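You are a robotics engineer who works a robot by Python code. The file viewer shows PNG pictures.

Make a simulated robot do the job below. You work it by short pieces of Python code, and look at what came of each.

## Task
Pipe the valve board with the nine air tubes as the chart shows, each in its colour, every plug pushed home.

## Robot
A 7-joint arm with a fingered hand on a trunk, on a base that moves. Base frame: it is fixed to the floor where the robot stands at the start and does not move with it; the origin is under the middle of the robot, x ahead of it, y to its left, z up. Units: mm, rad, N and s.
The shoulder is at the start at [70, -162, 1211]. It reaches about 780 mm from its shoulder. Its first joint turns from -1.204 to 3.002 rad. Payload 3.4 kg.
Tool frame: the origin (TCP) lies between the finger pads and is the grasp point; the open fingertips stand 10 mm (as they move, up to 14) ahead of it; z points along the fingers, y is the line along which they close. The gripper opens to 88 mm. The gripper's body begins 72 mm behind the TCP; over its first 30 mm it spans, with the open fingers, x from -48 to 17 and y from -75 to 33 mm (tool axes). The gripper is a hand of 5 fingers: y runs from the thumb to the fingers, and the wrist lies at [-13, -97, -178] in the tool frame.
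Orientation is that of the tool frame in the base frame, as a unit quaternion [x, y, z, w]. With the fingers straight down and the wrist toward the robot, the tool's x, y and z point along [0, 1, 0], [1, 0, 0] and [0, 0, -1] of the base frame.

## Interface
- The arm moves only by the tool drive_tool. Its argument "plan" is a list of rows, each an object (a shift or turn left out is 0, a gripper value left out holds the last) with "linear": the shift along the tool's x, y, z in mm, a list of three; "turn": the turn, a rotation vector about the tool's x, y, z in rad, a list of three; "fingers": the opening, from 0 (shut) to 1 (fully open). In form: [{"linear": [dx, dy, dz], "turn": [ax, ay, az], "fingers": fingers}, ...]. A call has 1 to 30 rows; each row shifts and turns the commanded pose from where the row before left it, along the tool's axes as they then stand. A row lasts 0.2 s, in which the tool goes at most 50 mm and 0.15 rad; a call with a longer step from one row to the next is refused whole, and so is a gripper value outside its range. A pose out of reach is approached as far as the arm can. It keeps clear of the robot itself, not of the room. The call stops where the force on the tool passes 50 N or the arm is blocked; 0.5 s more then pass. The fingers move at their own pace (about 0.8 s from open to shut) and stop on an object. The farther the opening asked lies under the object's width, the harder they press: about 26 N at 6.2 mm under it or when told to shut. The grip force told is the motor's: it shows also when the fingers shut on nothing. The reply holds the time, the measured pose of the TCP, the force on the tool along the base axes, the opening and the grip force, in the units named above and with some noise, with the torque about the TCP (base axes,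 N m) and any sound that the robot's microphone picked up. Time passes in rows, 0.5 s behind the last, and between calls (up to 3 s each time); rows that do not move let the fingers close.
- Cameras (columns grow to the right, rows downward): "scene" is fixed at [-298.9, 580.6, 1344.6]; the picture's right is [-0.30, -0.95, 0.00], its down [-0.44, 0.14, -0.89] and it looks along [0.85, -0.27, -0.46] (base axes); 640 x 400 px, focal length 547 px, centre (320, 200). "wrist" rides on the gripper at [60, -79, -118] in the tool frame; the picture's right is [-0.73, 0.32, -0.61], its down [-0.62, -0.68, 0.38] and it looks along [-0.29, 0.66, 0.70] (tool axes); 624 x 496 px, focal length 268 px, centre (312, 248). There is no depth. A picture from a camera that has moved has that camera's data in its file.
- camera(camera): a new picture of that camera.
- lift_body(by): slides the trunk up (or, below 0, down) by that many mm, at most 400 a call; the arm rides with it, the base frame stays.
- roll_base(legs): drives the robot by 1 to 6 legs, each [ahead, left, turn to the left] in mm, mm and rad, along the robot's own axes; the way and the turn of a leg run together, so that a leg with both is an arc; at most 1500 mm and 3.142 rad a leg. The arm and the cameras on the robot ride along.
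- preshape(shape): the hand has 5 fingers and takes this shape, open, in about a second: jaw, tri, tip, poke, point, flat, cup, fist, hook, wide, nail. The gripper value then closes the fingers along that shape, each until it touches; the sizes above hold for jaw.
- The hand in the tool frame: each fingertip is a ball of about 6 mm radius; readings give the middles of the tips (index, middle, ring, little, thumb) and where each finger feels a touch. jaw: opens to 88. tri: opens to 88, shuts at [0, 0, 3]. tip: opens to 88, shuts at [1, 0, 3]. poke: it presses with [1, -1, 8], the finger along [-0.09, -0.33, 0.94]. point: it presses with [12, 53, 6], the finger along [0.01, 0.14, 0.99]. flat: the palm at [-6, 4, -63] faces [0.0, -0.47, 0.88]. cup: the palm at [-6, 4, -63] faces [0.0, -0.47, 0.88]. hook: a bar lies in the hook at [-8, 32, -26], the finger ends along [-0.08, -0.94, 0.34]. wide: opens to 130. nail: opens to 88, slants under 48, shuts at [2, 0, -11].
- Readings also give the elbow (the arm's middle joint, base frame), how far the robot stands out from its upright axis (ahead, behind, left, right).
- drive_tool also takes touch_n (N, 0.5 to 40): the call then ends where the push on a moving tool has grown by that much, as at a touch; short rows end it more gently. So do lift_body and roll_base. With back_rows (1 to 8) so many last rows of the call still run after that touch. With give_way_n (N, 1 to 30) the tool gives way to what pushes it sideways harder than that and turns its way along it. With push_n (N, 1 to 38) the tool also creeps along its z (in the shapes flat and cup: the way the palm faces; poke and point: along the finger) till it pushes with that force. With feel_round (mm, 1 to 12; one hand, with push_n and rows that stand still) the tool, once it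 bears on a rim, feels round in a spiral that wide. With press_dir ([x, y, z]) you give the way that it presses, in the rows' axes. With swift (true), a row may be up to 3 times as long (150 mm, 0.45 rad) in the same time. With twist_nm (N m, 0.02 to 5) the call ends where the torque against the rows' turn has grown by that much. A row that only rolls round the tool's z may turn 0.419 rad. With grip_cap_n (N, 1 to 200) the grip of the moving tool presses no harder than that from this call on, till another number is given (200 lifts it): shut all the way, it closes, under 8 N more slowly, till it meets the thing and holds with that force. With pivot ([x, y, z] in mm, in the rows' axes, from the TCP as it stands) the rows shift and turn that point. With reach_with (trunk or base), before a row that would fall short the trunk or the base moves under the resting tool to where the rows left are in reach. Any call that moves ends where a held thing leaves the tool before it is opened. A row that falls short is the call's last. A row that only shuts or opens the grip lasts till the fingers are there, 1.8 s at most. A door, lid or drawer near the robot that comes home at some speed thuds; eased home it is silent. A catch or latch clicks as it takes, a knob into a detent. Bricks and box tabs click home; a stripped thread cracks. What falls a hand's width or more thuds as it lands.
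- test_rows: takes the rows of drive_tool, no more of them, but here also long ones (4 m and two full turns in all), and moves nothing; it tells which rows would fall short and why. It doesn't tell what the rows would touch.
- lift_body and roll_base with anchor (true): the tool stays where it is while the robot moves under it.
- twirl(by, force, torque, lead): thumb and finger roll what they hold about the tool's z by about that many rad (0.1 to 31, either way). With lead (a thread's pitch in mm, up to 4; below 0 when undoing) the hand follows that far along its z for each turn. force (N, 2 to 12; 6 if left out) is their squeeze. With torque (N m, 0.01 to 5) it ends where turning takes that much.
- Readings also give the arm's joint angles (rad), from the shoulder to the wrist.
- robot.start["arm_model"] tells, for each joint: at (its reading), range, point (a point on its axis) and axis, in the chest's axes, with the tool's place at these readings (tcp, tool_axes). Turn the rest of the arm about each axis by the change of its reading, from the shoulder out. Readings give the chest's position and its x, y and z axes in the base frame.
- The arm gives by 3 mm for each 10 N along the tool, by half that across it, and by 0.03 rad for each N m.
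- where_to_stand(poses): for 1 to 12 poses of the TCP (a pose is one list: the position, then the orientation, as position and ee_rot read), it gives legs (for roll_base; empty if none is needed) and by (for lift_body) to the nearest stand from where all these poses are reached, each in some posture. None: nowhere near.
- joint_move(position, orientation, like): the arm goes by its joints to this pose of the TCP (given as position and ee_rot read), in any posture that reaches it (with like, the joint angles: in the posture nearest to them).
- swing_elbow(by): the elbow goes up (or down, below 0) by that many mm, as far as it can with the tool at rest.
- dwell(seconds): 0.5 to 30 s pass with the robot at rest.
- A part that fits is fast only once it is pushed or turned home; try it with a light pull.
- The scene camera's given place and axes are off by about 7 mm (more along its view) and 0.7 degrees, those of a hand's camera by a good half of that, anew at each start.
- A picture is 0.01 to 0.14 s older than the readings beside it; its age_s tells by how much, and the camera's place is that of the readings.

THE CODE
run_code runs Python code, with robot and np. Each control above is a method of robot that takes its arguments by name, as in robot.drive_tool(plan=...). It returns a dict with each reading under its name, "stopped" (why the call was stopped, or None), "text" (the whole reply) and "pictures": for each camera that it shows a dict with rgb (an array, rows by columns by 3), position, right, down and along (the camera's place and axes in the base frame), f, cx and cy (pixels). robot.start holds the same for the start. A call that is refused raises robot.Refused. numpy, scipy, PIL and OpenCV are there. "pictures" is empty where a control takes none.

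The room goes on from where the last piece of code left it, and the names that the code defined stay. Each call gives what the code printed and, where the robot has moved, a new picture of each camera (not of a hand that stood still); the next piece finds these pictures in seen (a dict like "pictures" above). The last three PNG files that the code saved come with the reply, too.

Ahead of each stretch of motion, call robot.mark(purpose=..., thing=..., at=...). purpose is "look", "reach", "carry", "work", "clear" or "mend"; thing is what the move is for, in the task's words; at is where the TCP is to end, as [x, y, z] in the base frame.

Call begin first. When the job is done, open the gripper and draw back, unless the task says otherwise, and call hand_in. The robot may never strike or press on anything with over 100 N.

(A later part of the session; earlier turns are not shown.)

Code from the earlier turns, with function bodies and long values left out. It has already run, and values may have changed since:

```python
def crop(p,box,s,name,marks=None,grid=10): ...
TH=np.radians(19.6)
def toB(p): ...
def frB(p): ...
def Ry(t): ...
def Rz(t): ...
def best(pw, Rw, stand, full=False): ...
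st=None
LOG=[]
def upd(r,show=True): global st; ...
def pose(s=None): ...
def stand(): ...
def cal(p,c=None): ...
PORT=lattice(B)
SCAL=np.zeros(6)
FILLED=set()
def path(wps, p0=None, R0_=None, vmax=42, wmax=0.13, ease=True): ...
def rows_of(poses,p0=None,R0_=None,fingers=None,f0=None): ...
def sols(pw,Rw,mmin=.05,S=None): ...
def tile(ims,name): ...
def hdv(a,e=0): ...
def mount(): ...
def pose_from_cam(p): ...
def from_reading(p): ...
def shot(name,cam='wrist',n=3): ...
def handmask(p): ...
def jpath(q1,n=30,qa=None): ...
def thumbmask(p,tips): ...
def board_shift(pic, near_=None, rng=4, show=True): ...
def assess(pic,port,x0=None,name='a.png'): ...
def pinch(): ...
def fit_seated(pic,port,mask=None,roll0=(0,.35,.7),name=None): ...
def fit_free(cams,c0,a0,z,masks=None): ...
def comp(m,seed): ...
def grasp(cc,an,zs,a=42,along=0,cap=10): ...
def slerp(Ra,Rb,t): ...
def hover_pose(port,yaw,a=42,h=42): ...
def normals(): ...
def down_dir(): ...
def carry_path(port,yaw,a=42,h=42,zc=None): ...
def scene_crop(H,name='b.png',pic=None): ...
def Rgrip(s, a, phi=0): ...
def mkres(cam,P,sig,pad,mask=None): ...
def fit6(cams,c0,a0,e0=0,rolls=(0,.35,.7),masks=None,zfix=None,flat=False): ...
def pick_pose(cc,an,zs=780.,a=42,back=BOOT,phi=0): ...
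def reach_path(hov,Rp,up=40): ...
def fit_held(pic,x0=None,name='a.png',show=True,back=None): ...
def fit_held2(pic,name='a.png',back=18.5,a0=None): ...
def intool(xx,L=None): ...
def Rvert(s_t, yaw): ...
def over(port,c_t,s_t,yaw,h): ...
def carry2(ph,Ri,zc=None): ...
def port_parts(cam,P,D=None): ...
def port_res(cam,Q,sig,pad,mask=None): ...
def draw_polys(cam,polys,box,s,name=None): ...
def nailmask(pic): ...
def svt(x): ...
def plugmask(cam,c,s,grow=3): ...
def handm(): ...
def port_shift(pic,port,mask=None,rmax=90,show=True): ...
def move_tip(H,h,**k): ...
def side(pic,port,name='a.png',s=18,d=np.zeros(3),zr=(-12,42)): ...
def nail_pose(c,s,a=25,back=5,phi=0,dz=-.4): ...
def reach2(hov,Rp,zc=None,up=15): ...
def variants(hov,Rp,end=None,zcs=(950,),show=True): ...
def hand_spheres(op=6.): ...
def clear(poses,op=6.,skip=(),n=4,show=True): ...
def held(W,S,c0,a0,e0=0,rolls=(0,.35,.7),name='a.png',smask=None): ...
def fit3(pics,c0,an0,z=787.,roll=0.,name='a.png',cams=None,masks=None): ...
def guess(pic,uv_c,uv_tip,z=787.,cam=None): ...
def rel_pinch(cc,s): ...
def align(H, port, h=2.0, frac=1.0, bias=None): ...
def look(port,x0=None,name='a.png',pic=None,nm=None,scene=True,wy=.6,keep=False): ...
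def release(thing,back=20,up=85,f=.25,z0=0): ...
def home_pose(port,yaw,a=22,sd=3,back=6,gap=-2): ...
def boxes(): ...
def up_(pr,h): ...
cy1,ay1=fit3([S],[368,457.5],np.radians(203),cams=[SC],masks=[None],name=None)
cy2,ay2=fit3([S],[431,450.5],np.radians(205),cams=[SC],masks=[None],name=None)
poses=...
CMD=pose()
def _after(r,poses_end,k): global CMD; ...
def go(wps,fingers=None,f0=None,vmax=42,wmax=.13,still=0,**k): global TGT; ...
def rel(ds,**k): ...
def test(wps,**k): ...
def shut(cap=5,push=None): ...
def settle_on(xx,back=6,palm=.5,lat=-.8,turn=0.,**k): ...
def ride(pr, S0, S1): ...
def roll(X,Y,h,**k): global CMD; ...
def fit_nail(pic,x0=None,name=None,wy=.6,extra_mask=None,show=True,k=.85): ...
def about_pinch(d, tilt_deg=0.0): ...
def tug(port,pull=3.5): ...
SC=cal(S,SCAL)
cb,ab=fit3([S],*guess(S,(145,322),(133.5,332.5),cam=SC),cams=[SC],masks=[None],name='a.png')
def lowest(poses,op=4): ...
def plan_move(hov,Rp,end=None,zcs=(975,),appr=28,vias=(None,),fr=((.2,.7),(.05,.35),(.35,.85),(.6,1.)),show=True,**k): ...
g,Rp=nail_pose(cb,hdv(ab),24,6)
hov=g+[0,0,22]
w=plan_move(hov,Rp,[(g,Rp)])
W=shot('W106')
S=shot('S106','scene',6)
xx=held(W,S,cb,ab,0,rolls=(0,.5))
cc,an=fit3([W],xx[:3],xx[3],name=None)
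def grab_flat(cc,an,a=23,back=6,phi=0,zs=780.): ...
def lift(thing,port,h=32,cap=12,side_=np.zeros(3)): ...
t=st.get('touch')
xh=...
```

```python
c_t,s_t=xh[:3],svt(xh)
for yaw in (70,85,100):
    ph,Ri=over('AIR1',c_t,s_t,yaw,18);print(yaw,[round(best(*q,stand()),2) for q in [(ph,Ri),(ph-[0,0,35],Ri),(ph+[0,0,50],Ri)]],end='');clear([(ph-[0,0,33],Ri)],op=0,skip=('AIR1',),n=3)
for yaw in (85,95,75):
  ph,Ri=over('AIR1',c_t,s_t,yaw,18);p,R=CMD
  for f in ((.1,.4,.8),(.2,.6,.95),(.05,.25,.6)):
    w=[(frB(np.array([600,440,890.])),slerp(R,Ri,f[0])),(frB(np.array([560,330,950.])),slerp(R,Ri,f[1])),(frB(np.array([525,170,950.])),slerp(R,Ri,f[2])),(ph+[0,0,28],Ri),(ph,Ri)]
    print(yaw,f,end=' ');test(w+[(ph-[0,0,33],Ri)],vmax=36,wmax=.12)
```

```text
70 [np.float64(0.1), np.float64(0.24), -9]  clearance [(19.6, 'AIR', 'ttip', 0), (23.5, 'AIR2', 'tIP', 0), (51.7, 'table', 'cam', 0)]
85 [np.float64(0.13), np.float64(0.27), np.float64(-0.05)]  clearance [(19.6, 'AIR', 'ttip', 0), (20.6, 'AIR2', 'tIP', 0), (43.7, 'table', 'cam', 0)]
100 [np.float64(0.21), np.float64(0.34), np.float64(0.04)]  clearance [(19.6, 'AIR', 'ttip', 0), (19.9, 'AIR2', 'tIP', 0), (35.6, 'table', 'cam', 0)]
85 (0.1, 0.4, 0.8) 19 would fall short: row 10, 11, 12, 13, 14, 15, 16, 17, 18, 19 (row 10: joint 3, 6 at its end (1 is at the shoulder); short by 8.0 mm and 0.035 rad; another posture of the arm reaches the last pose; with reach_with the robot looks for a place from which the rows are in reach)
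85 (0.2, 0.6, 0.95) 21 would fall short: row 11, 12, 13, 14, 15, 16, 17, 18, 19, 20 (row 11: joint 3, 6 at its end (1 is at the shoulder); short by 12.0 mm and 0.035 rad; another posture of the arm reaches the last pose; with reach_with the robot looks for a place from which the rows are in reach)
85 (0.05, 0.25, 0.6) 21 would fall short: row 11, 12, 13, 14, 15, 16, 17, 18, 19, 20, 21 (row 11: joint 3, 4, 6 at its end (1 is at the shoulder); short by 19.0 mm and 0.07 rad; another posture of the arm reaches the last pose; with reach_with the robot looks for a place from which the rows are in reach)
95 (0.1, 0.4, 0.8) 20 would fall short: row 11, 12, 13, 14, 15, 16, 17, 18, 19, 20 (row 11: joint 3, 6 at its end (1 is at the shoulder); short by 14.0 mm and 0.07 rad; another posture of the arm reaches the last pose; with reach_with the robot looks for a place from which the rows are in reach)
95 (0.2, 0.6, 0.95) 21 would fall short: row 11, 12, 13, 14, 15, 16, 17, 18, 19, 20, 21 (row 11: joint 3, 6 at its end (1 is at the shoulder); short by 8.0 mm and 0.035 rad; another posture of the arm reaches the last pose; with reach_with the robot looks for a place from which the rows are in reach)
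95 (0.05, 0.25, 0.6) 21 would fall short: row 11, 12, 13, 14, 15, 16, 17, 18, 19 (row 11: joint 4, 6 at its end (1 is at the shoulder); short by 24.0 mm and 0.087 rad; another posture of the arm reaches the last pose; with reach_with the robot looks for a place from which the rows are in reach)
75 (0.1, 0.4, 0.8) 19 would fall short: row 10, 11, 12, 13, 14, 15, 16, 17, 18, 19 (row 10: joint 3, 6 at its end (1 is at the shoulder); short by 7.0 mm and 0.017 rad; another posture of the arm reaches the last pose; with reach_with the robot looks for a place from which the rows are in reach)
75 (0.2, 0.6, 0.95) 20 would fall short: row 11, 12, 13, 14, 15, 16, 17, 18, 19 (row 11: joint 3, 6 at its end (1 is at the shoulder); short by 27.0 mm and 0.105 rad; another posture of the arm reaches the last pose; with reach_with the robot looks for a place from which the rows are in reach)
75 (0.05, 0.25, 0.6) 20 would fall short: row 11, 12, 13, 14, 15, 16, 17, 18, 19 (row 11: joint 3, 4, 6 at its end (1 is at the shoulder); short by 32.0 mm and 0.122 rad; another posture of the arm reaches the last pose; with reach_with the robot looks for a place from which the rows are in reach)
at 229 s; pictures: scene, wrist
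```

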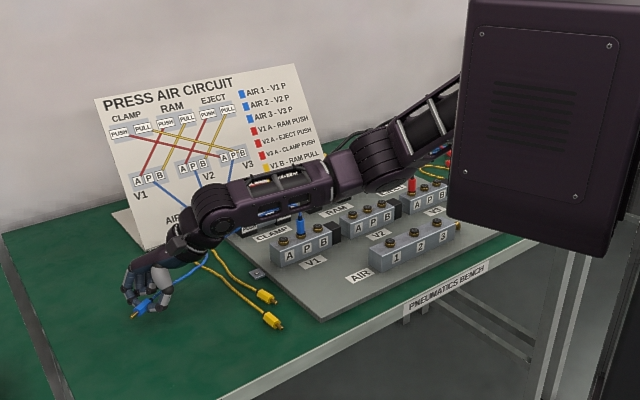

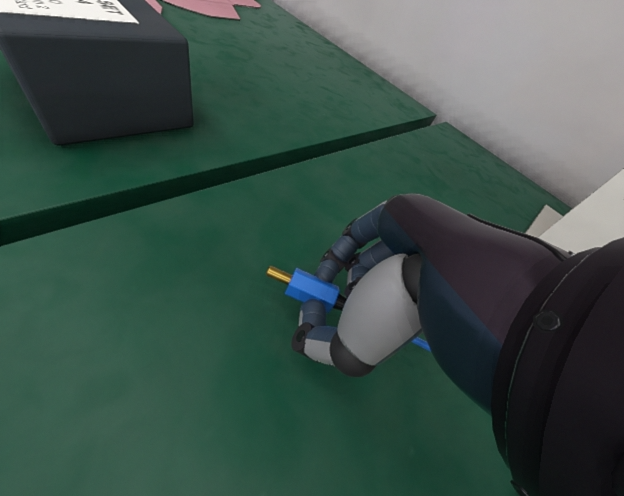

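```python
X0,Y0,h0,z0=stand()
for dX in (0,-60):
  for dz in (0,50,100):
    S_=(X0+dX,Y0,h0,z0+dz);o=[]
    for yaw in (85,100,115):
        ph,Ri=over('AIR1',c_t,s_t,yaw,18);o.append([round(float(best(*q,S_)),2) for q in [(ph-[0,0,35],Ri),(ph+[0,0,60],Ri)]])
    print(dX,dz,o,[round(float(best(*q,S_)),2) for q in poses[5:9]])
ph,Ri=over('AIR1',c_t,s_t,100,18)
for q,e,m in list(zip(*sols(ph,Ri,.1,(X0,Y0,h0,z0+90))))[::3]: print(q,toB(e).round(),round(m,2))
```

```text
0 0 [[0.27, -0.08], [0.34, 0.0], [0.44, 0.12]] [0.73, 0.47, 0.56, 0.69]
0 50 [[0.47, 0.1], [0.54, 0.17], [0.63, 0.28]] [0.74, 0.29, 0.49, 0.88]
0 100 [[0.7, 0.29], [0.76, 0.36], [0.85, 0.45]] [0.55, -9.0, -9.0, 0.98]
-60 0 [[0.36, 0.03], [0.45, 0.13], [0.57, 0.27]] [0.65, -9.0, 0.22, 0.92]
-60 50 [[0.56, 0.19], [0.64, 0.29], [0.76, 0.42]] [0.48, -9.0, -9.0, 0.98]
-60 100 [[0.78, 0.38], [0.86, 0.46], [0.89, 0.59]] [-9.0, -9.0, -9.0, 0.8]
[ 0.87  1.05 -2.44  1.95 -1.43 -1.22  1.09] [ 460. -185. 1178.] 0.12
[ 0.25  1.19 -1.62  1.95 -1.6  -0.87  1.07] [ 389. -229. 1166.] 0.54
[-0.41  1.07 -0.76  1.95 -1.86 -0.53  1.15] [ 308. -243. 1144.] 0.56
[-0.67  0.81 -0.29  1.95 -2.56 -0.24  1.7 ] [ 230. -225. 1115.] 0.3
[-0.63  0.03  0.4   1.95  1.61 -0.86 -2.88] [ 121.  -53. 1037.] 0.12
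[-0.47 -0.23  0.67  1.95  1.43 -1.21 -2.9 ] [ 134.   29. 1021.] 0.1
[ 0.51  1.17 -1.94  1.95  1.6   0.99 -2.08] [ 414. -217. 1171.] 0.43
[-0.24  1.14 -1.    1.95  1.39  0.64 -2.04] [ 335. -242. 1152.] 0.56
[-0.62  0.91 -0.42  1.95  0.93  0.32 -1.74] [ 255. -234. 1125.] 0.53
[-0.72  0.62 -0.09  1.95 -0.54  0.24 -0.41] [ 186. -196. 1094.] 0.43
[-0.71  0.32  0.16  1.95 -1.28  0.52  0.17] [ 139. -132. 1063.] 0.44
[-0.63  0.03  0.4   1.95 -1.53  0.86  0.26] [ 121.  -53. 1037.] 0.43
[-0.47 -0.23  0.67  1.95 -1.71  1.21  0.24] [ 134.   29. 1021.] 0.18
at 229 s; pictures: none, as the robot has not moved
```

```python
def trunk(by,**k):
    global CMD
    r=upd(robot.lift_body(by=by,**k));CMD=pose();return r
r=trunk(70);normals()
def plan_carry(port,c_t,s_t,vias,yaws,fs=((.1,.45,.85),(.2,.6,.95),(.05,.25,.6)),h=18,vmax=36,wmax=.12,appr=28):
    p,R=CMD
    for yaw in yaws:
        ph,Ri=over(port,c_t,s_t,yaw,h)
        for f in fs:
            ff=np.interp(np.linspace(0,1,len(vias)),np.linspace(0,1,len(f)),f) if len(vias)>1 else [f[1]]
            w=[(frB(np.array(v,float)),slerp(R,Ri,t)) for v,t in zip(vias,ff)]+[(ph+[0,0,appr],Ri),(ph,Ri)]
            rows=rows_of(path(w+[(ph-[0,0,h+16],Ri)],*CMD,vmax=vmax,wmax=wmax),*CMD);t=robot.test_rows(plan=rows[:30])['text'].split('\n')[0];print(yaw,f,len(rows),t[:140])
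            if 'every row' in t:
                P=path(w,*CMD,vmax=vmax,wmax=wmax);clear(P,op=0);print('   lowest over board',lowest(P,0));clear([(ph-[0,0,h+16],Ri)],op=0,skip=(port,));return w
w=plan_carry('AIR1',c_t,s_t,[(585,410,925),(555,300,955),(525,160,950)],(95,105,85))
```

```text
t 230.3 stop None p [423.1 644.4 874.5] F [0.3, 0.3, 0.0] open 8.8 grip 11.9 q [ 0.82  0.07 -1.22  1.13  0.47 -0.78  1.09] marg 0.47
   index centre [  3.4   9.4 -11.1] z 886.0 touch-centre (tool) [-0.1 -3.4 -0.8] elev 12.0
   thumb centre [  1.1 -13.2 -12.3] z 886.3 touch-centre (tool) [-0.7  4.8  1.2] elev -16.0
95 (0.1, 0.45, 0.85) 20 every row is in reach
  clearance [(43.4, 'AIR1', 'ttip', 18), (47.7, 'AIR2', 'tIP', 18), (52.6, 'AIR', 'ttip', 18), (69.7, 'table', 'cam', 18)]
   lowest over board [9999. 9999. 9999. 9999. 9999. 1049. 9999. 1038.  971.  952.  950.  949.  948.  947.  941.  929.  917.  897.  881.]
  clearance [(18.6, 'AIR', 'ttip', 0), (19.3, 'AIR2', 'tIP', 0), (36.8, 'table', 'cam', 0), (54.6, 'board', 'ttip', 0)]
at 231 s; pictures: scene, wrist
```

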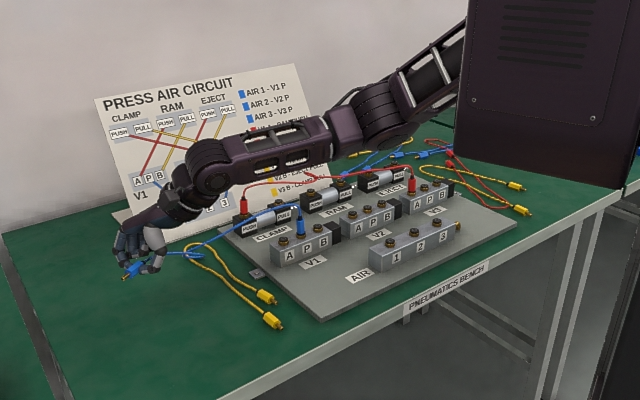

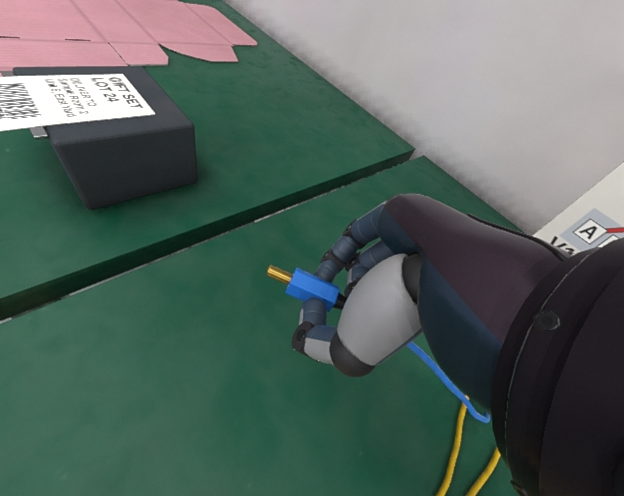

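```python
r=go(w,vmax=36,wmax=.12);normals();print(st['fingertips'])
H=look('AIR1',xh);S=shot('S107','scene',6);crop(S,(170,130,470,345),4,'b.png')
```

```text
t 234.8 stop None p [459.9 225.7 883.1] F [0.3, 0.2, -1.3] open 8.9 grip 11.8 q [ 0.51  1.18 -1.96  2.06 -1.43 -1.08  0.94] marg 0.34
  err [-2.8 -1.2 -1.6] [ 4. -1.  3.] elbow [ 414. -220. 1154.] 
   index centre [  3.4   9.4 -11.1] z 884.4 touch-centre (tool) [ 0.  -3.6  0.2] elev -3.0
   thumb centre [  2.1 -11.4 -12. ] z 885.3 touch-centre (tool) [0.  2.9 1.3] elev -7.0
[[3.4, 9.4, -11.1], [-7.2, -2.0, -49.2], [-21.7, -3.6, -54.8], [-30.9, -4.2, -58.7], [2.1, -11.4, -12.0]]
held c [ 6.9 -0.2 -9.5] a 20.2 side -0.9 roll 18.0 ahead 4.6 off [-0.6 -0.5] cost [np.float64(13.4), np.float64(13.4), np.float64(14.0)] tips [[31.8, -0.6, -0.3], [31.8, -0.6, -0.3], [31.7, -0.6, -0.3]]
   ray correction 0.1
port shift [-1.1  0.9 -0.7] ['AIR1', 'AIR2'] cost 11.0
tip-port (bench) [-2.9 -0.1 17.1] axis [-0.03  0.01 -1.  ] tilt 2.0
at 235 s; pictures: scene, wrist, a.png, b.png
```

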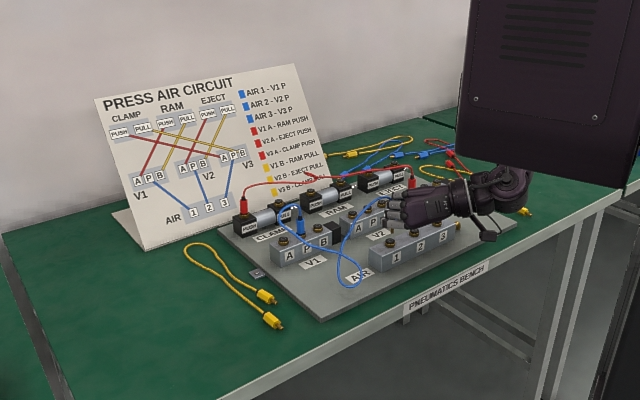

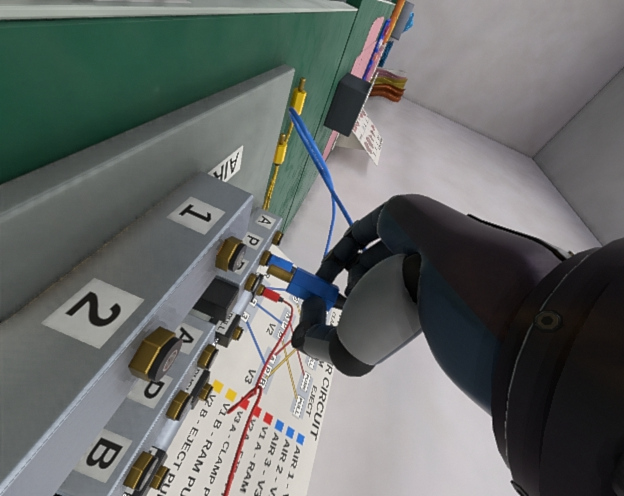

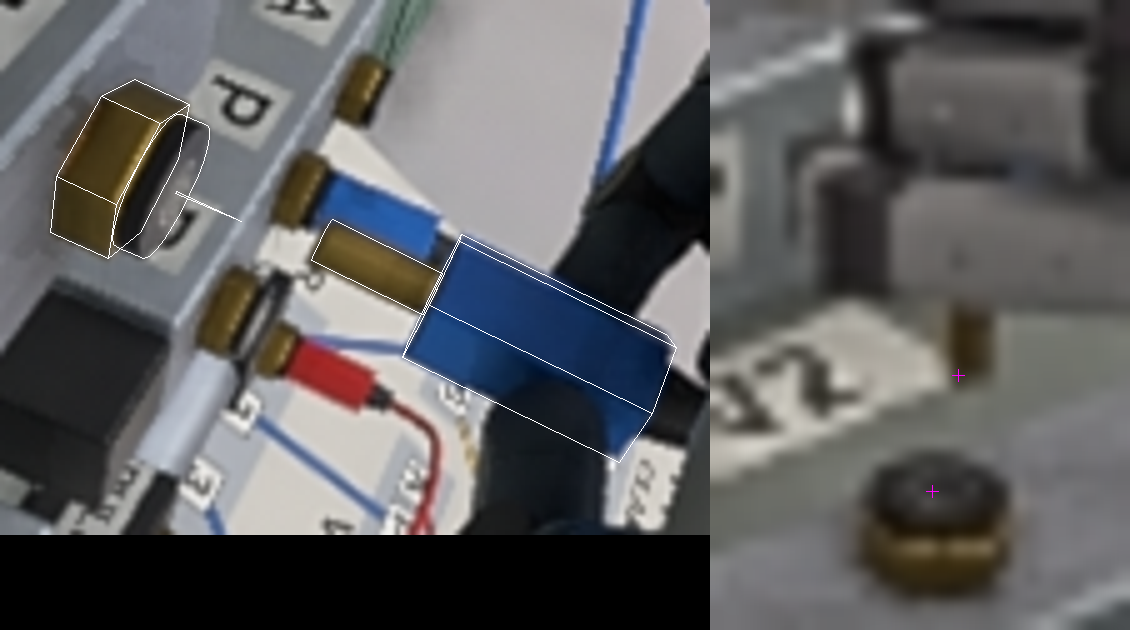

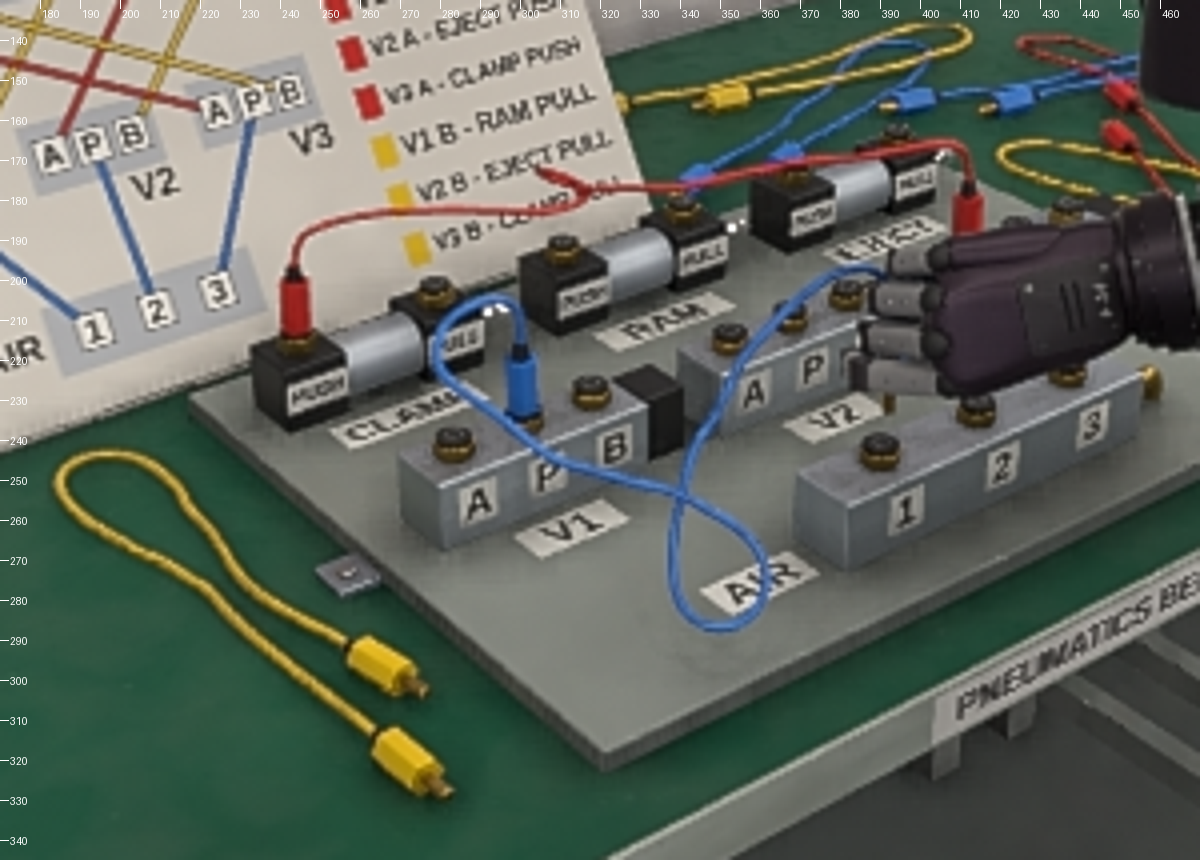

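```python
def to_pose(pn,Rn,**k):
    # go to a pose planned from the measured one: keep the present offset between command and reading
    p,R=pose();c,Rc=CMD;return go([(pn+(c-p)*.5,Rn)],**k)
pn,Rn=align(H,'AIR1',2.,bias=frB(np.array([.6,.45,0])))
r=to_pose(pn,Rn,vmax=9,wmax=.08)
H=look('AIR1',H['x'],keep=True)
```

```text
t 236.5 stop None p [462.9 227.7 867.7] F [-0.4, 0.0, -0.3] open 8.9 grip 12.4 q [ 0.49  1.13 -1.96  1.99 -1.44 -1.1   0.94] marg 0.31
  err [-0.  -0.1 -1.2] [-1.  0. -0.] elbow [ 419. -211. 1140.] 
port shift [-1.1 -0.3 -1.4] ['AIR1', 'AIR2'] cost 14.2
tip-port (bench) [1.6 1.7 2. ] axis [-0. -0. -1.] tilt 0.0
at 237 s; pictures: scene, wrist, a.png
```

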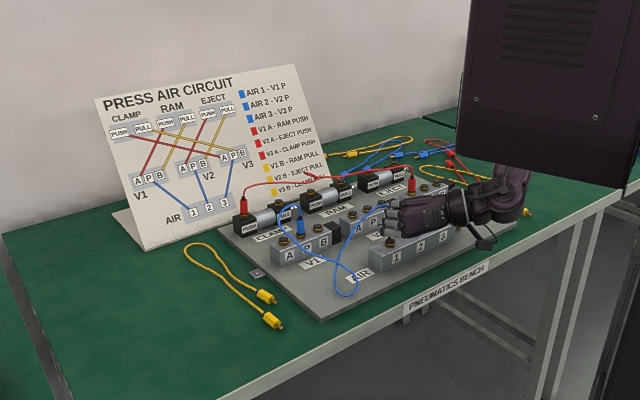

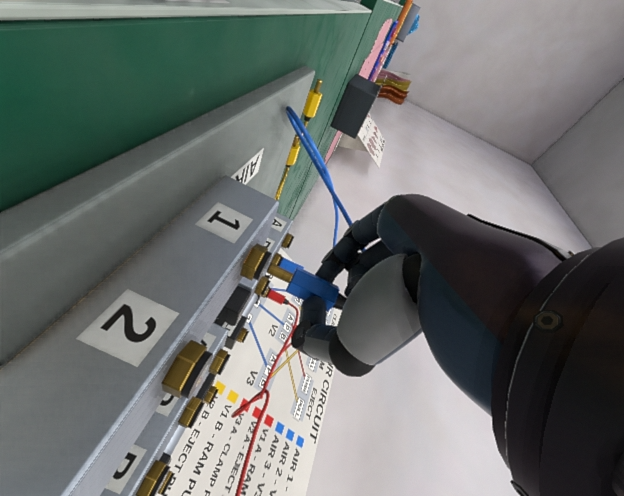

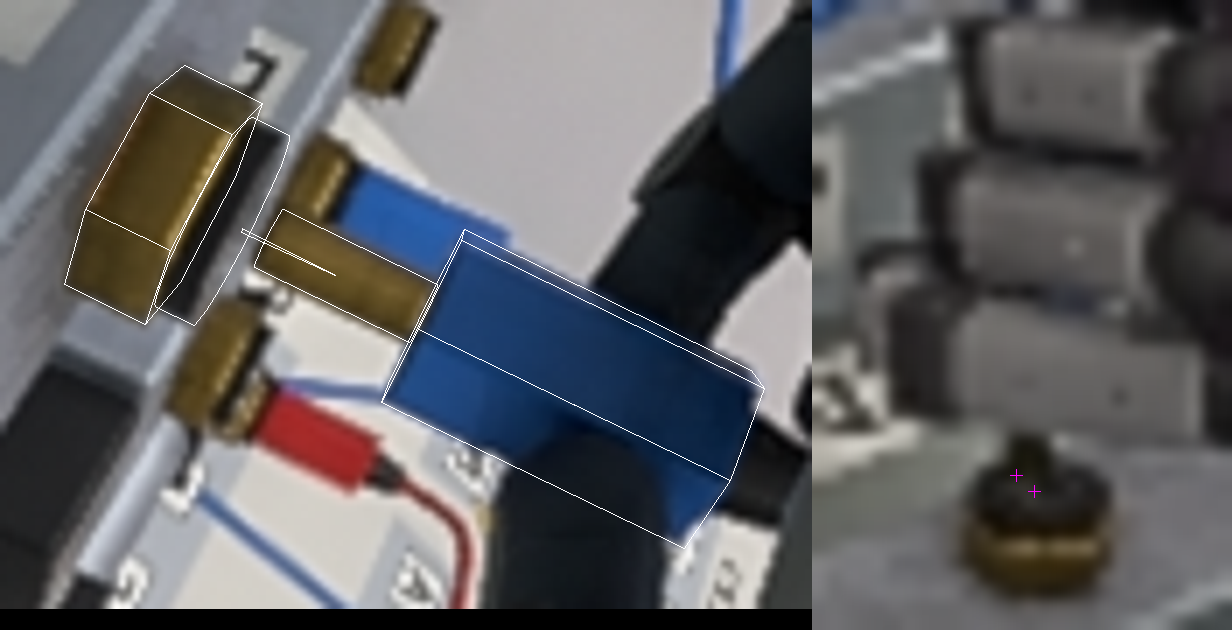

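```python
def feed(port,thing,dB=(0,0),h=2.,depth=12.5):
    global P_ON
    robot.mark(purpose='work',thing=thing,at=(pose()[0]-[0,0,18]).tolist())
    d=frB(np.array([dB[0],dB[1],0.]));P_ON=pose()[0]+d
    zs=[max(.6,h-.8)]+list(np.linspace(h+1.5,h+depth,5))
    r=rel([d+[0,0,-z_] for z_ in zs],touch_n=8.5);normals();print('  drift',(pose()[0]-P_ON).round(1))
    W=shot('W%d'%len(LOG));return side(W,port,'a.png',12)
def press(port,depth=10.5,k=.7,cap=22,extra=np.zeros(3)):
    d=(P_ON-pose()[0])*k+extra;d[2]=0
    r=rel([d*t+[0,0,-depth*u] for t,u in((.5,.22),(.9,.48),(1,.75),(1,1))],grip_cap_n=cap,fingers=0);normals()
    W=shot('W%d'%len(LOG));return side(W,port,'a.png',12)
i0=feed('AIR1',"blue tube's second plug into AIR 1",(-.8,-.8))
```

```text
t 238.5 stop stopped in row 6: the force on the tool changed by as much as was asked; the commanded pose now lies on the row's line, as far along as the tool got p [464.  227.6 858.7] F [-0.7, -0.1, 3.5] open 9.1 grip 11.7 q [ 0.48  1.1  -1.95  1.94 -1.45 -1.1   0.97] marg 0.31
  moved [ 1.1 -0.1 -9. ] asked [ -0.5  -1.  -14.5]  [4.4, 9.3, -10.6] [0.5, -11.3, -12.3] 
   index centre [  4.4   9.3 -10.6] z 858.4 touch-centre (tool) [-0.6 -4.8 -0.3] elev 7.0
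   thumb centre [  0.5 -11.3 -12.3] z 862.3 touch-centre (tool) [0.1 3.5 1.5] elev -8.0
  drift [ 1.6  0.9 -9. ]
at 238 s; pictures: scene, wrist, a.png
```

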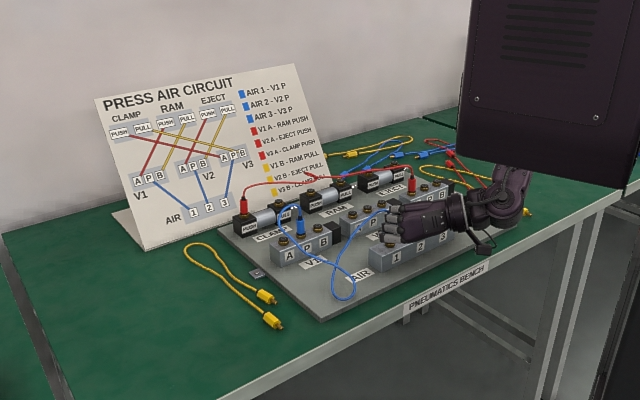

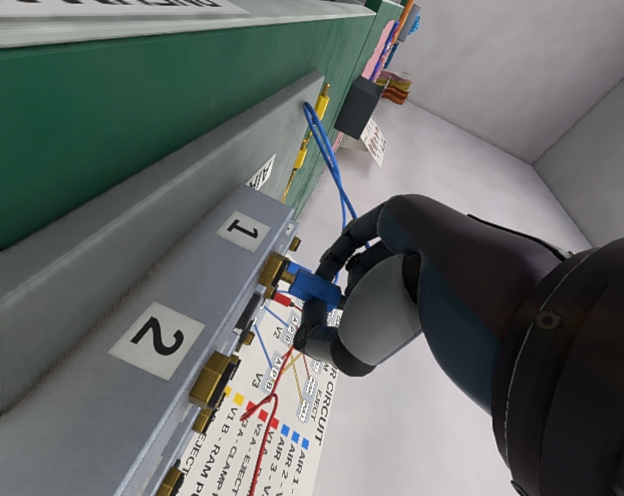

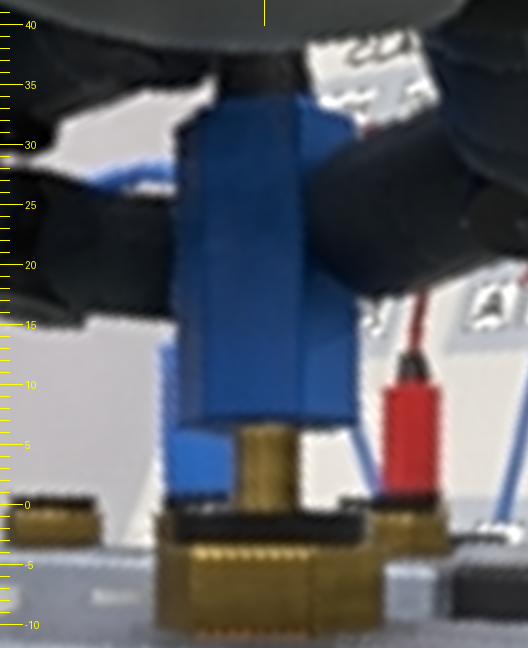

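```python
i0=press('AIR1',depth=7+(19-st['force'][2])*.55)
```

```text
t 239.6 stop None p [461.7 227.3 847.8] F [1.4, -1.2, 18.4] open 8.7 grip 22.6 q [ 0.46  1.08 -1.94  1.89 -1.47 -1.12  1.  ] marg 0.29
  moved [ -2.3  -0.3 -10.9] asked [ -1.1  -0.6 -15.5]  [3.7, 9.1, -10.6] [-2.3, -10.7, -12.8] snap
   index centre [  3.7   9.1 -10.6] z 848.2 touch-centre (tool) [-0.6 -2.6 -0.5] elev 14.0
   thumb centre [ -2.3 -10.7 -12.8] z 854.1 touch-centre (tool) [1.1 3.1 0. ] elev -17.0
at 240 s; pictures: scene, wrist, a.png
```

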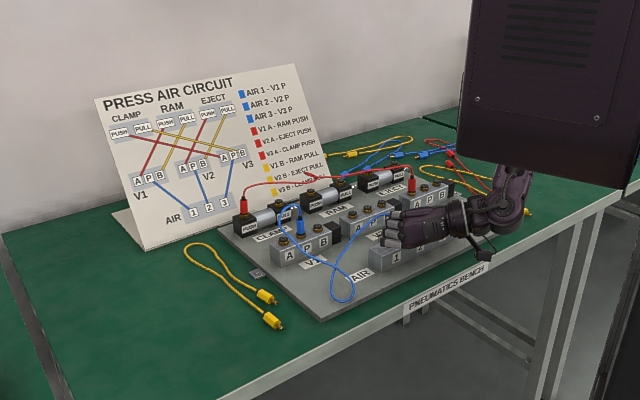

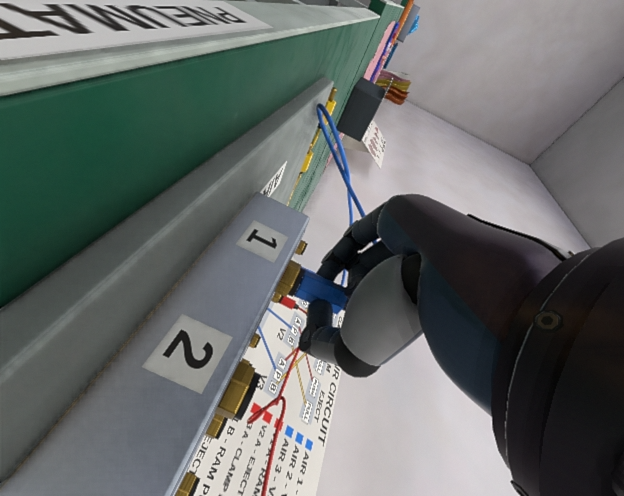

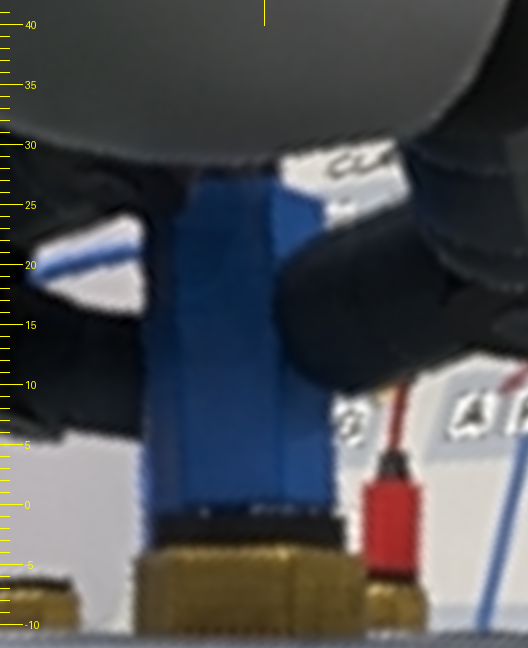

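```python
def finish(port,thing,up=80,box=(170,110,470,345),back=20):
    i0=tug(port);Fz=st['force'][2];FILLED.add(port)
    r=release(thing,z0=min(0,Fz*.5),up=up,back=back)
    W=shot('W%d'%len(LOG));S=shot('S%d'%len(LOG),'scene',6);tile([i0,side(W,port,None,10)],'a.png');crop(S,box,4,'b.png');return W,S
W,S=finish('AIR1',"blue tube's second plug in AIR 1",up=75)
SC=cal(S,SCAL)
cy1,ay1=fit3([S],cy1,ay1,cams=[SC],masks=[None],name=None);cy2,ay2=fit3([S],cy2,ay2,cams=[SC],masks=[None],name=None)
g,Rp=nail_pose(cy1,hdv(ay1),23,6);hov=g+[0,0,22]
w=plan_move(hov,Rp,[(g,Rp)],zcs=(950,))
```

```text
t 240.5 stop None p [462.5 226.4 852.9] F [0.2, 1.5, -8.0] open 7.4 grip 22.2 q [ 0.46  1.1  -1.94  1.92 -1.47 -1.11  0.98] marg 0.3
  moved [ 0.8 -0.9  5.1] asked [ 0.4 -0.3 12.3]  [3.7, 9.1, -10.6] [2.5, -11.4, -12.2] 
t 242.3 stop None p [441.2 216.3 929.1] F [0.0, 0.5, -0.3] open 22.7 grip 0.1 q [ 0.45  1.28 -1.93  2.25 -1.44 -1.09  0.79] marg 0.26
  moved [-21.3 -10.1  76.2] asked [-21.7 -10.2  75. ]  [2.0, 17.9, -10.1] [1.4, -17.2, -12.3] 
None None
lying [365.7 456.2] heading 203.0 cost 20.7
lying [428.2 453. ] heading 210.2 cost 18.6
950 None 0.2 0.7 15 every row is in reach
  clearance [(22.0, 'table', 'ttip', 14), (26.5, 'board', 'tIP', 14), (44.7, 'V1Pboot', 'wrist', 14), (50.6, 'AIR1boot', 'ttip', 0)]
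   lowest over board [930. 937. 945. 947. 949. 950. 951. 952. 953. 949. 917. 889. 912. 907. 888.]
at 242 s; pictures: scene, wrist, a.png, b.png
```

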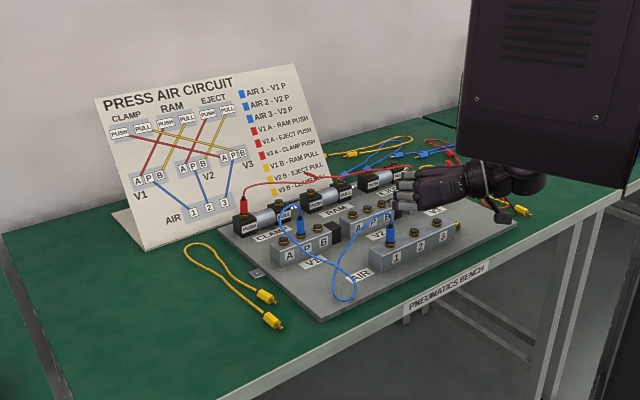

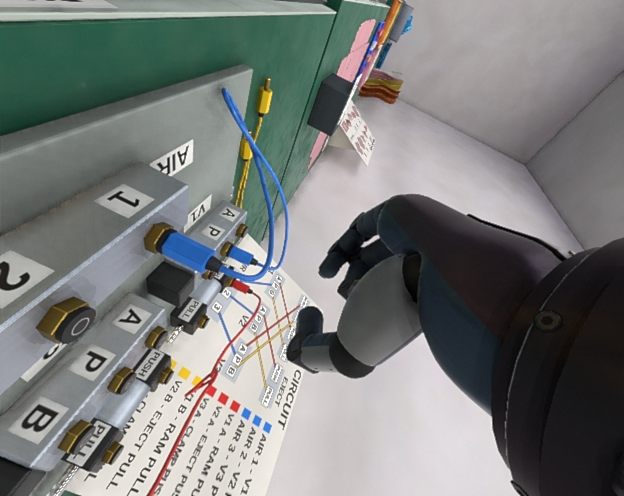

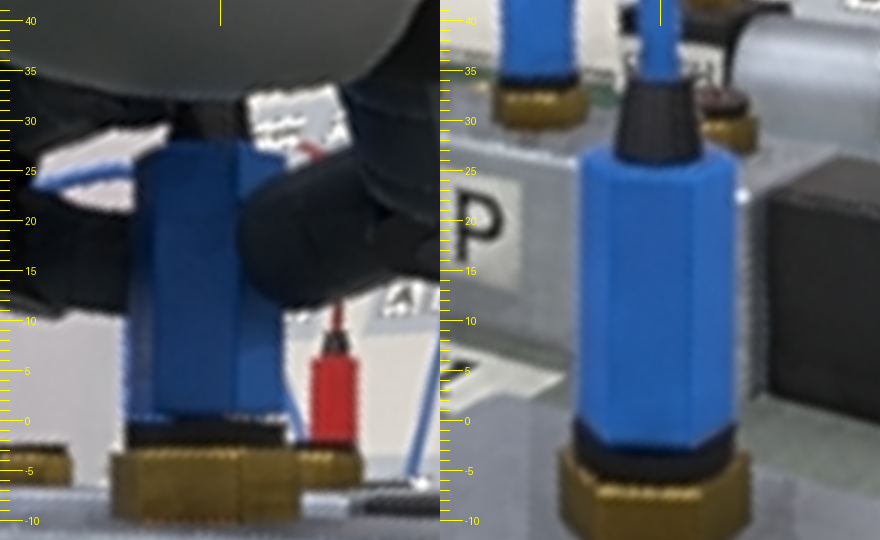

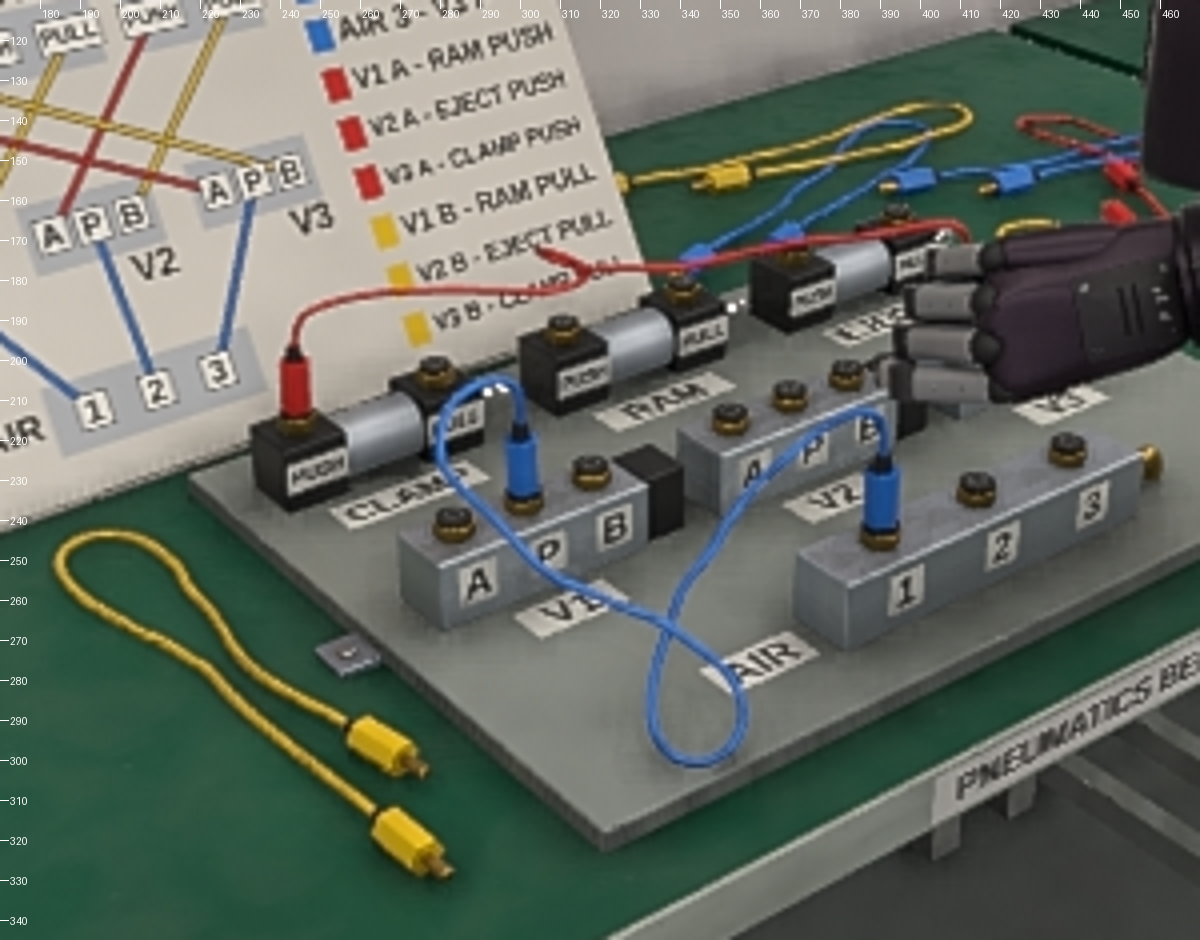

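```python
def tug(port,pull=3.):
    F=np.array(st['force']);dz=(F[2]+pull)*.47;lat=np.r_[F[:2]*.25,0]
    r=rel([lat*.6+[0,0,dz*.6],lat+[0,0,dz*.85],lat+[0,0,dz]],touch_n=max(3,F[2]+pull))
    if st['force'][2]>-1.5: r=rel([[0,0,(st['force'][2]+pull+.5)*.45]])
    W=shot('W%d'%len(LOG));return side(W,port,None,10)
robot.mark(purpose='reach',thing='yellow tube plug',at=g.tolist())
r=go(w,fingers=.27)
W=shot('W108');S=shot('S108','scene',6)
xx=held(W,S,cy1,ay1,0,rolls=(0,.5));cc,an=fit3([W],xx[:3],xx[3],name=None);d=rel_pinch(cc,hdv(an))
```

```text
t 245.8 stop None p [368.1 459.  796.8] F [-0.7, 0.1, 1.0] open 23.6 grip 0.1 q [ 0.95  0.39 -1.76  1.23  2.   -0.61 -0.77] marg 0.8
  err [-0.3  0.7 -1. ] [ 1. -1. -3.] elbow [ 522.   13. 1107.] 
  costs [(np.float64(15.4), np.float64(-7.0)), (np.float64(16.4), np.float64(54.0))]
c [364.3 455.2 786.2] ang [202.5  -1.6  -6.6] pinch: along -8.0 lat 1.6 toward palm 21.0 | a 24.5 side 0.3
lying [364.5 454.3] heading 203.1 cost 16.0
pinch along -7.5 lat 2.5 up 20.5 tips z [np.float64(806.9), np.float64(808.0)]
at 246 s; pictures: scene, wrist, a.png
```

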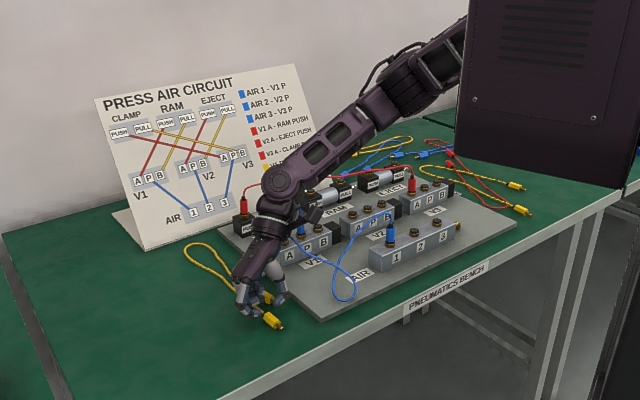

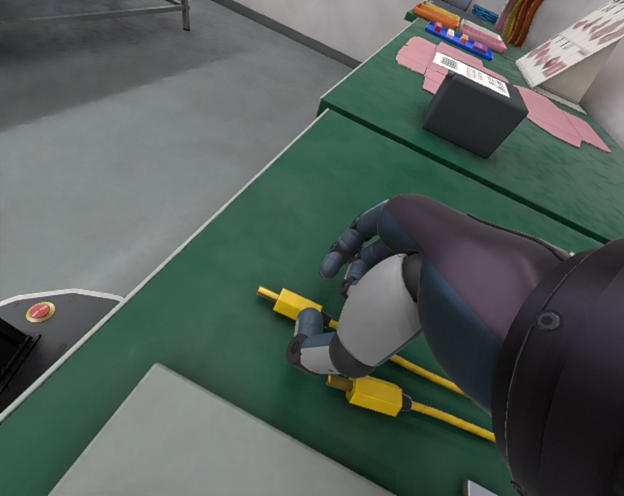

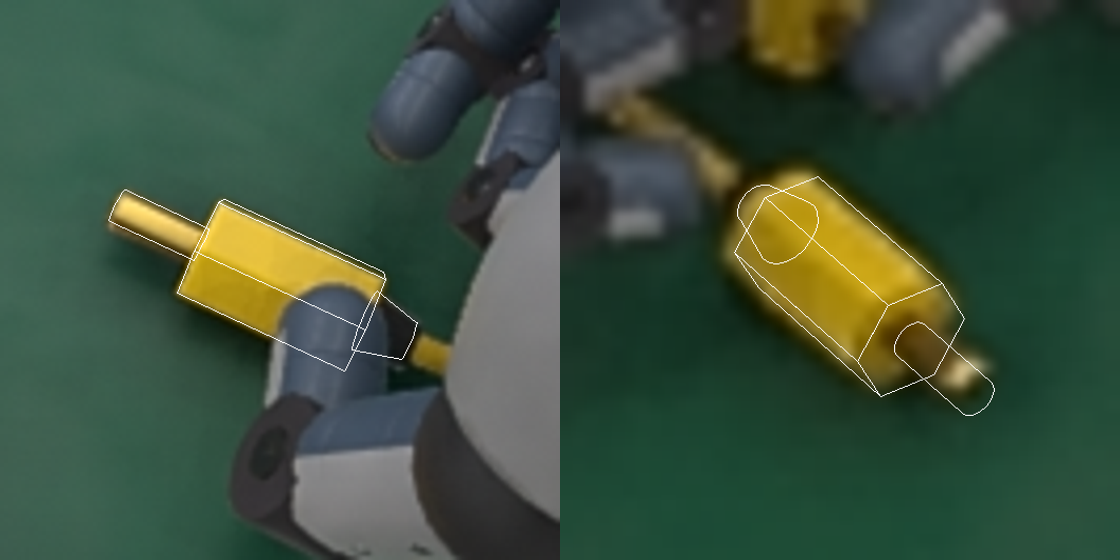

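```python
r=grab_flat((cc+xx[:3])/2,an)
t=st.get('touch')
if t and t[0] and t[4] and st['opening']>6:
    xh=lift("yellow tube plug to V1 B",'V1B');c_t,s_t=xh[:3],svt(xh)
    w=plan_carry('V1B',c_t,s_t,[(520,300,890),(570,250,955),(605,170,960)],(122,118,126))
```

```text
t 246.6 stop None p [367.4 457.  776.8] F [0.4, -0.7, -1.0] open 23.6 grip 0.0 q [ 0.89  0.36 -1.72  1.14  2.02 -0.63 -0.85] marg 0.77
  err [ 0.3  0.1 -0.5] [ 3.  2. -6.] elbow [ 509.   15. 1091.] 
pinch along -6.1 lat 0.4 up 0.5 tips z [np.float64(786.9), np.float64(788.0)]
t 247.3 stop None p [367.8 457.2 775.5] F [-0.5, 0.0, -0.3] open 23.6 grip 0.1 q [ 0.89  0.36 -1.71  1.13  2.02 -0.64 -0.87] marg 0.76
pinch along -6.5 lat 0.4 up -0.8 tips z [np.float64(785.6), np.float64(786.7)]
None
t 248.8 stop None p [368.2 458.  775. ] F [1.2, -0.5, 3.4] open 11.0 grip 5.7 q [ 0.88  0.36 -1.71  1.12  2.02 -0.64 -0.87] marg 0.76
   [2.9, 10.4, -10.9] [1.9, -14.5, -12.7]
   index centre [  2.9  10.4 -10.9] z 786.2 touch-centre (tool) [-1.2 -2.9  0.8] elev -22.0
   thumb centre [  1.9 -14.5 -12.7] z 787.4 touch-centre (tool) [-1.   4.5  2.7] elev -32.0
t 250.1 stop None p [367.  456.4 806.6] F [0.5, -0.1, -0.3] open 8.6 grip 11.9 q [ 0.96  0.42 -1.75  1.29  1.96 -0.61 -0.73] marg 0.8
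  moved [-1.2 -1.6 31.6] asked [ 0.  0. 32.]  [5.1, 8.9, -10.8] [0.9, -12.5, -12.3] 
   index centre [  5.1   8.9 -10.8] z 818.5 touch-centre (tool) [-0.5 -3.2  0. ] elev -4.0
   thumb centre [  0.9 -12.5 -12.3] z 818.3 touch-centre (tool) [1.1 3.2 1.1] elev -9.0
held c [ 8.9 -1.8 -9.7] a 21.3 side -8.3 roll 12.0 ahead 6.1 off [-0.6  0.4] cost [np.float64(10.7), np.float64(10.7), np.float64(10.8), np.float64(10.8)] tips [[33.3, -5.6, -0.2], [33.3, -5.6, -0.2], [33.4, -5.6, -0.3]]
   ray correction 0.8
122 (0.1, 0.45, 0.85) 18 every row is in reach
  clearance [(12.1, 'V1Pboot', 'iDIP', 16), (22.8, 'V1P', 'iDIP', 16), (27.6, 'AIR', 'cam', 16), (29.6, 'AIR2', 'cam', 16)]
   lowest over board [917. 953. 952. 946. 922. 935. 945. 956. 956. 956. 956. 956. 948. 924. 888. 853. 838.]
  clearance [(3.0, 'V1P', 'iDIP', 0), (9.1, 'V1Pboot', 'iDIP', 0), (11.6, 'board', 'cam', 0), (15.2, 'AIR', 'cam', 0)]
at 250 s; pictures: scene, wrist, a.png
```

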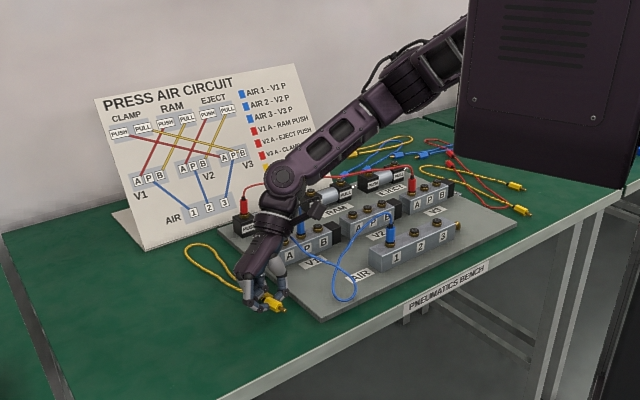

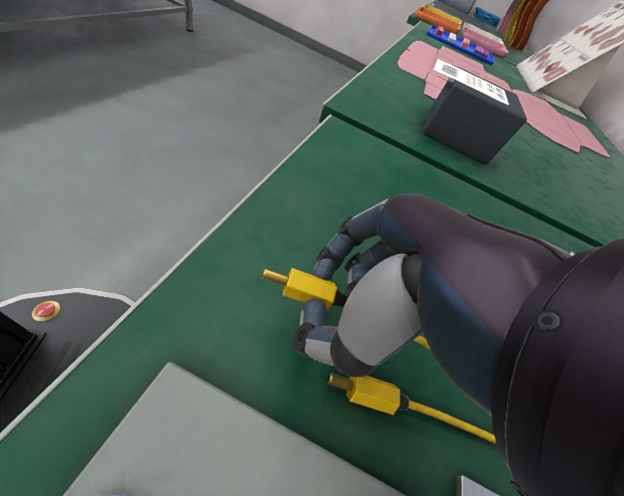

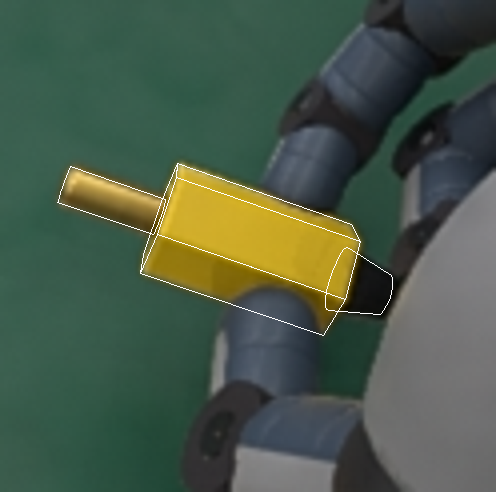

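```python
def nominal(xh,a=None,sd=-2):
    a=xh[3] if a is None else np.radians(a);s=svt([0,0,0,a,np.radians(sd)]);t=np.array(st['fingertips']);m=(t[0]+t[4])/2+[0,.5,0]
    return m+s*((xh[:3]-m)@svt(xh)),s
c_t,s_t=nominal(xh,21)
w=plan_carry('V1B',c_t,s_t,[(520,300,890),(570,250,955),(605,170,960)],(125,122))
r=go(w,vmax=36,wmax=.12);normals();print(st['fingertips'])
H=look('V1B',xh);S=shot('S109','scene',6);crop(S,(170,130,470,345),4,'b.png')
```

```text
125 (0.1, 0.45, 0.85) 18 every row is in reach
  clearance [(11.3, 'V1Pboot', 'iDIP', 16), (20.4, 'V1P', 'iDIP', 16), (33.0, 'V2', 'cam', 16), (33.7, 'V2P', 'cam', 16)]
   lowest over board [918. 954. 953. 947. 923. 936. 946. 957. 957. 957. 957. 957. 954. 931. 896. 862. 846.]
  clearance [(3.4, 'V1P', 'iDIP', 0), (9.7, 'V1Pboot', 'iDIP', 0), (15.4, 'V2', 'cam', 0), (19.9, 'board', 'cam', 0)]
t 253.9 stop None p [547.1 337.3 885.5] F [-0.1, -0.2, -0.2] open 8.5 grip 11.8 q [ 0.41  1.06 -1.21  1.62  0.25  0.44 -0.75] marg 0.9
  err [-1.1 -0.8 -1.2] [-3. -5. -1.] elbow [ 423. -196. 1125.] 
   index centre [  5.2   9.2 -10.3] z 884.6 touch-centre (tool) [-0.2 -3.2 -1.4] elev 10.0
   thumb centre [  4.3 -12.2 -12.1] z 885.5 touch-centre (tool) [-0.5  3.3  1. ] elev 3.0
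[[5.2, 9.2, -10.3], [-6.8, -1.3, -48.9], [-21.5, -3.8, -54.5], [-30.4, -3.7, -59.4], [4.3, -12.2, -12.1]]
held c [ 9.8 -0.8 -9.8] a 16.0 side 0.6 roll 18.0 ahead 5.2 off [-0.4  0.1] cost [np.float64(14.3), np.float64(15.1), np.float64(15.2)] tips [[35.3, -0.5, -2.5], [35.0, 0.1, -1.6], [35.1, -0.0, -1.7]]
   ray correction 0.6
code21:6: RuntimeWarning: invalid value encountered in divide
  u=ref-s*(ref@s);u/=np.linalg.norm(u);v=np.cross(s,u)
Traceback (most recent call last):
  File "code180", line 8, in <module>
    H=look('V1B',xh);S=shot('S109','scene',6);crop(S,(170,130,470,345),4,'b.png')
  File "code138", line 4, in look
    d=port_shift(W,port,plugmask(cam,c,s,2));P=PORT[port]+d;tip=c+s*LT
  File "code103", line 43, in port_shift
    if k in FILLED: mask=mask|plugmask(cam,PORT[k]+[0,0,13],-UP,1)
                              ~~~~~~~~^^^^^^^^^^^^^^^^^^^^^^^^^^^^
  File "code103", line 34, in plugmask
    q=proj(cam,P[k]);cv2.fillConvexPoly(m,q[ConvexHull(q).vertices].round().astype(np.int32),1)
                                            ~~~~~~~~~~^^^
ValueError: Points cannot contain NaN
at 254 s; pictures: scene, wrist
```

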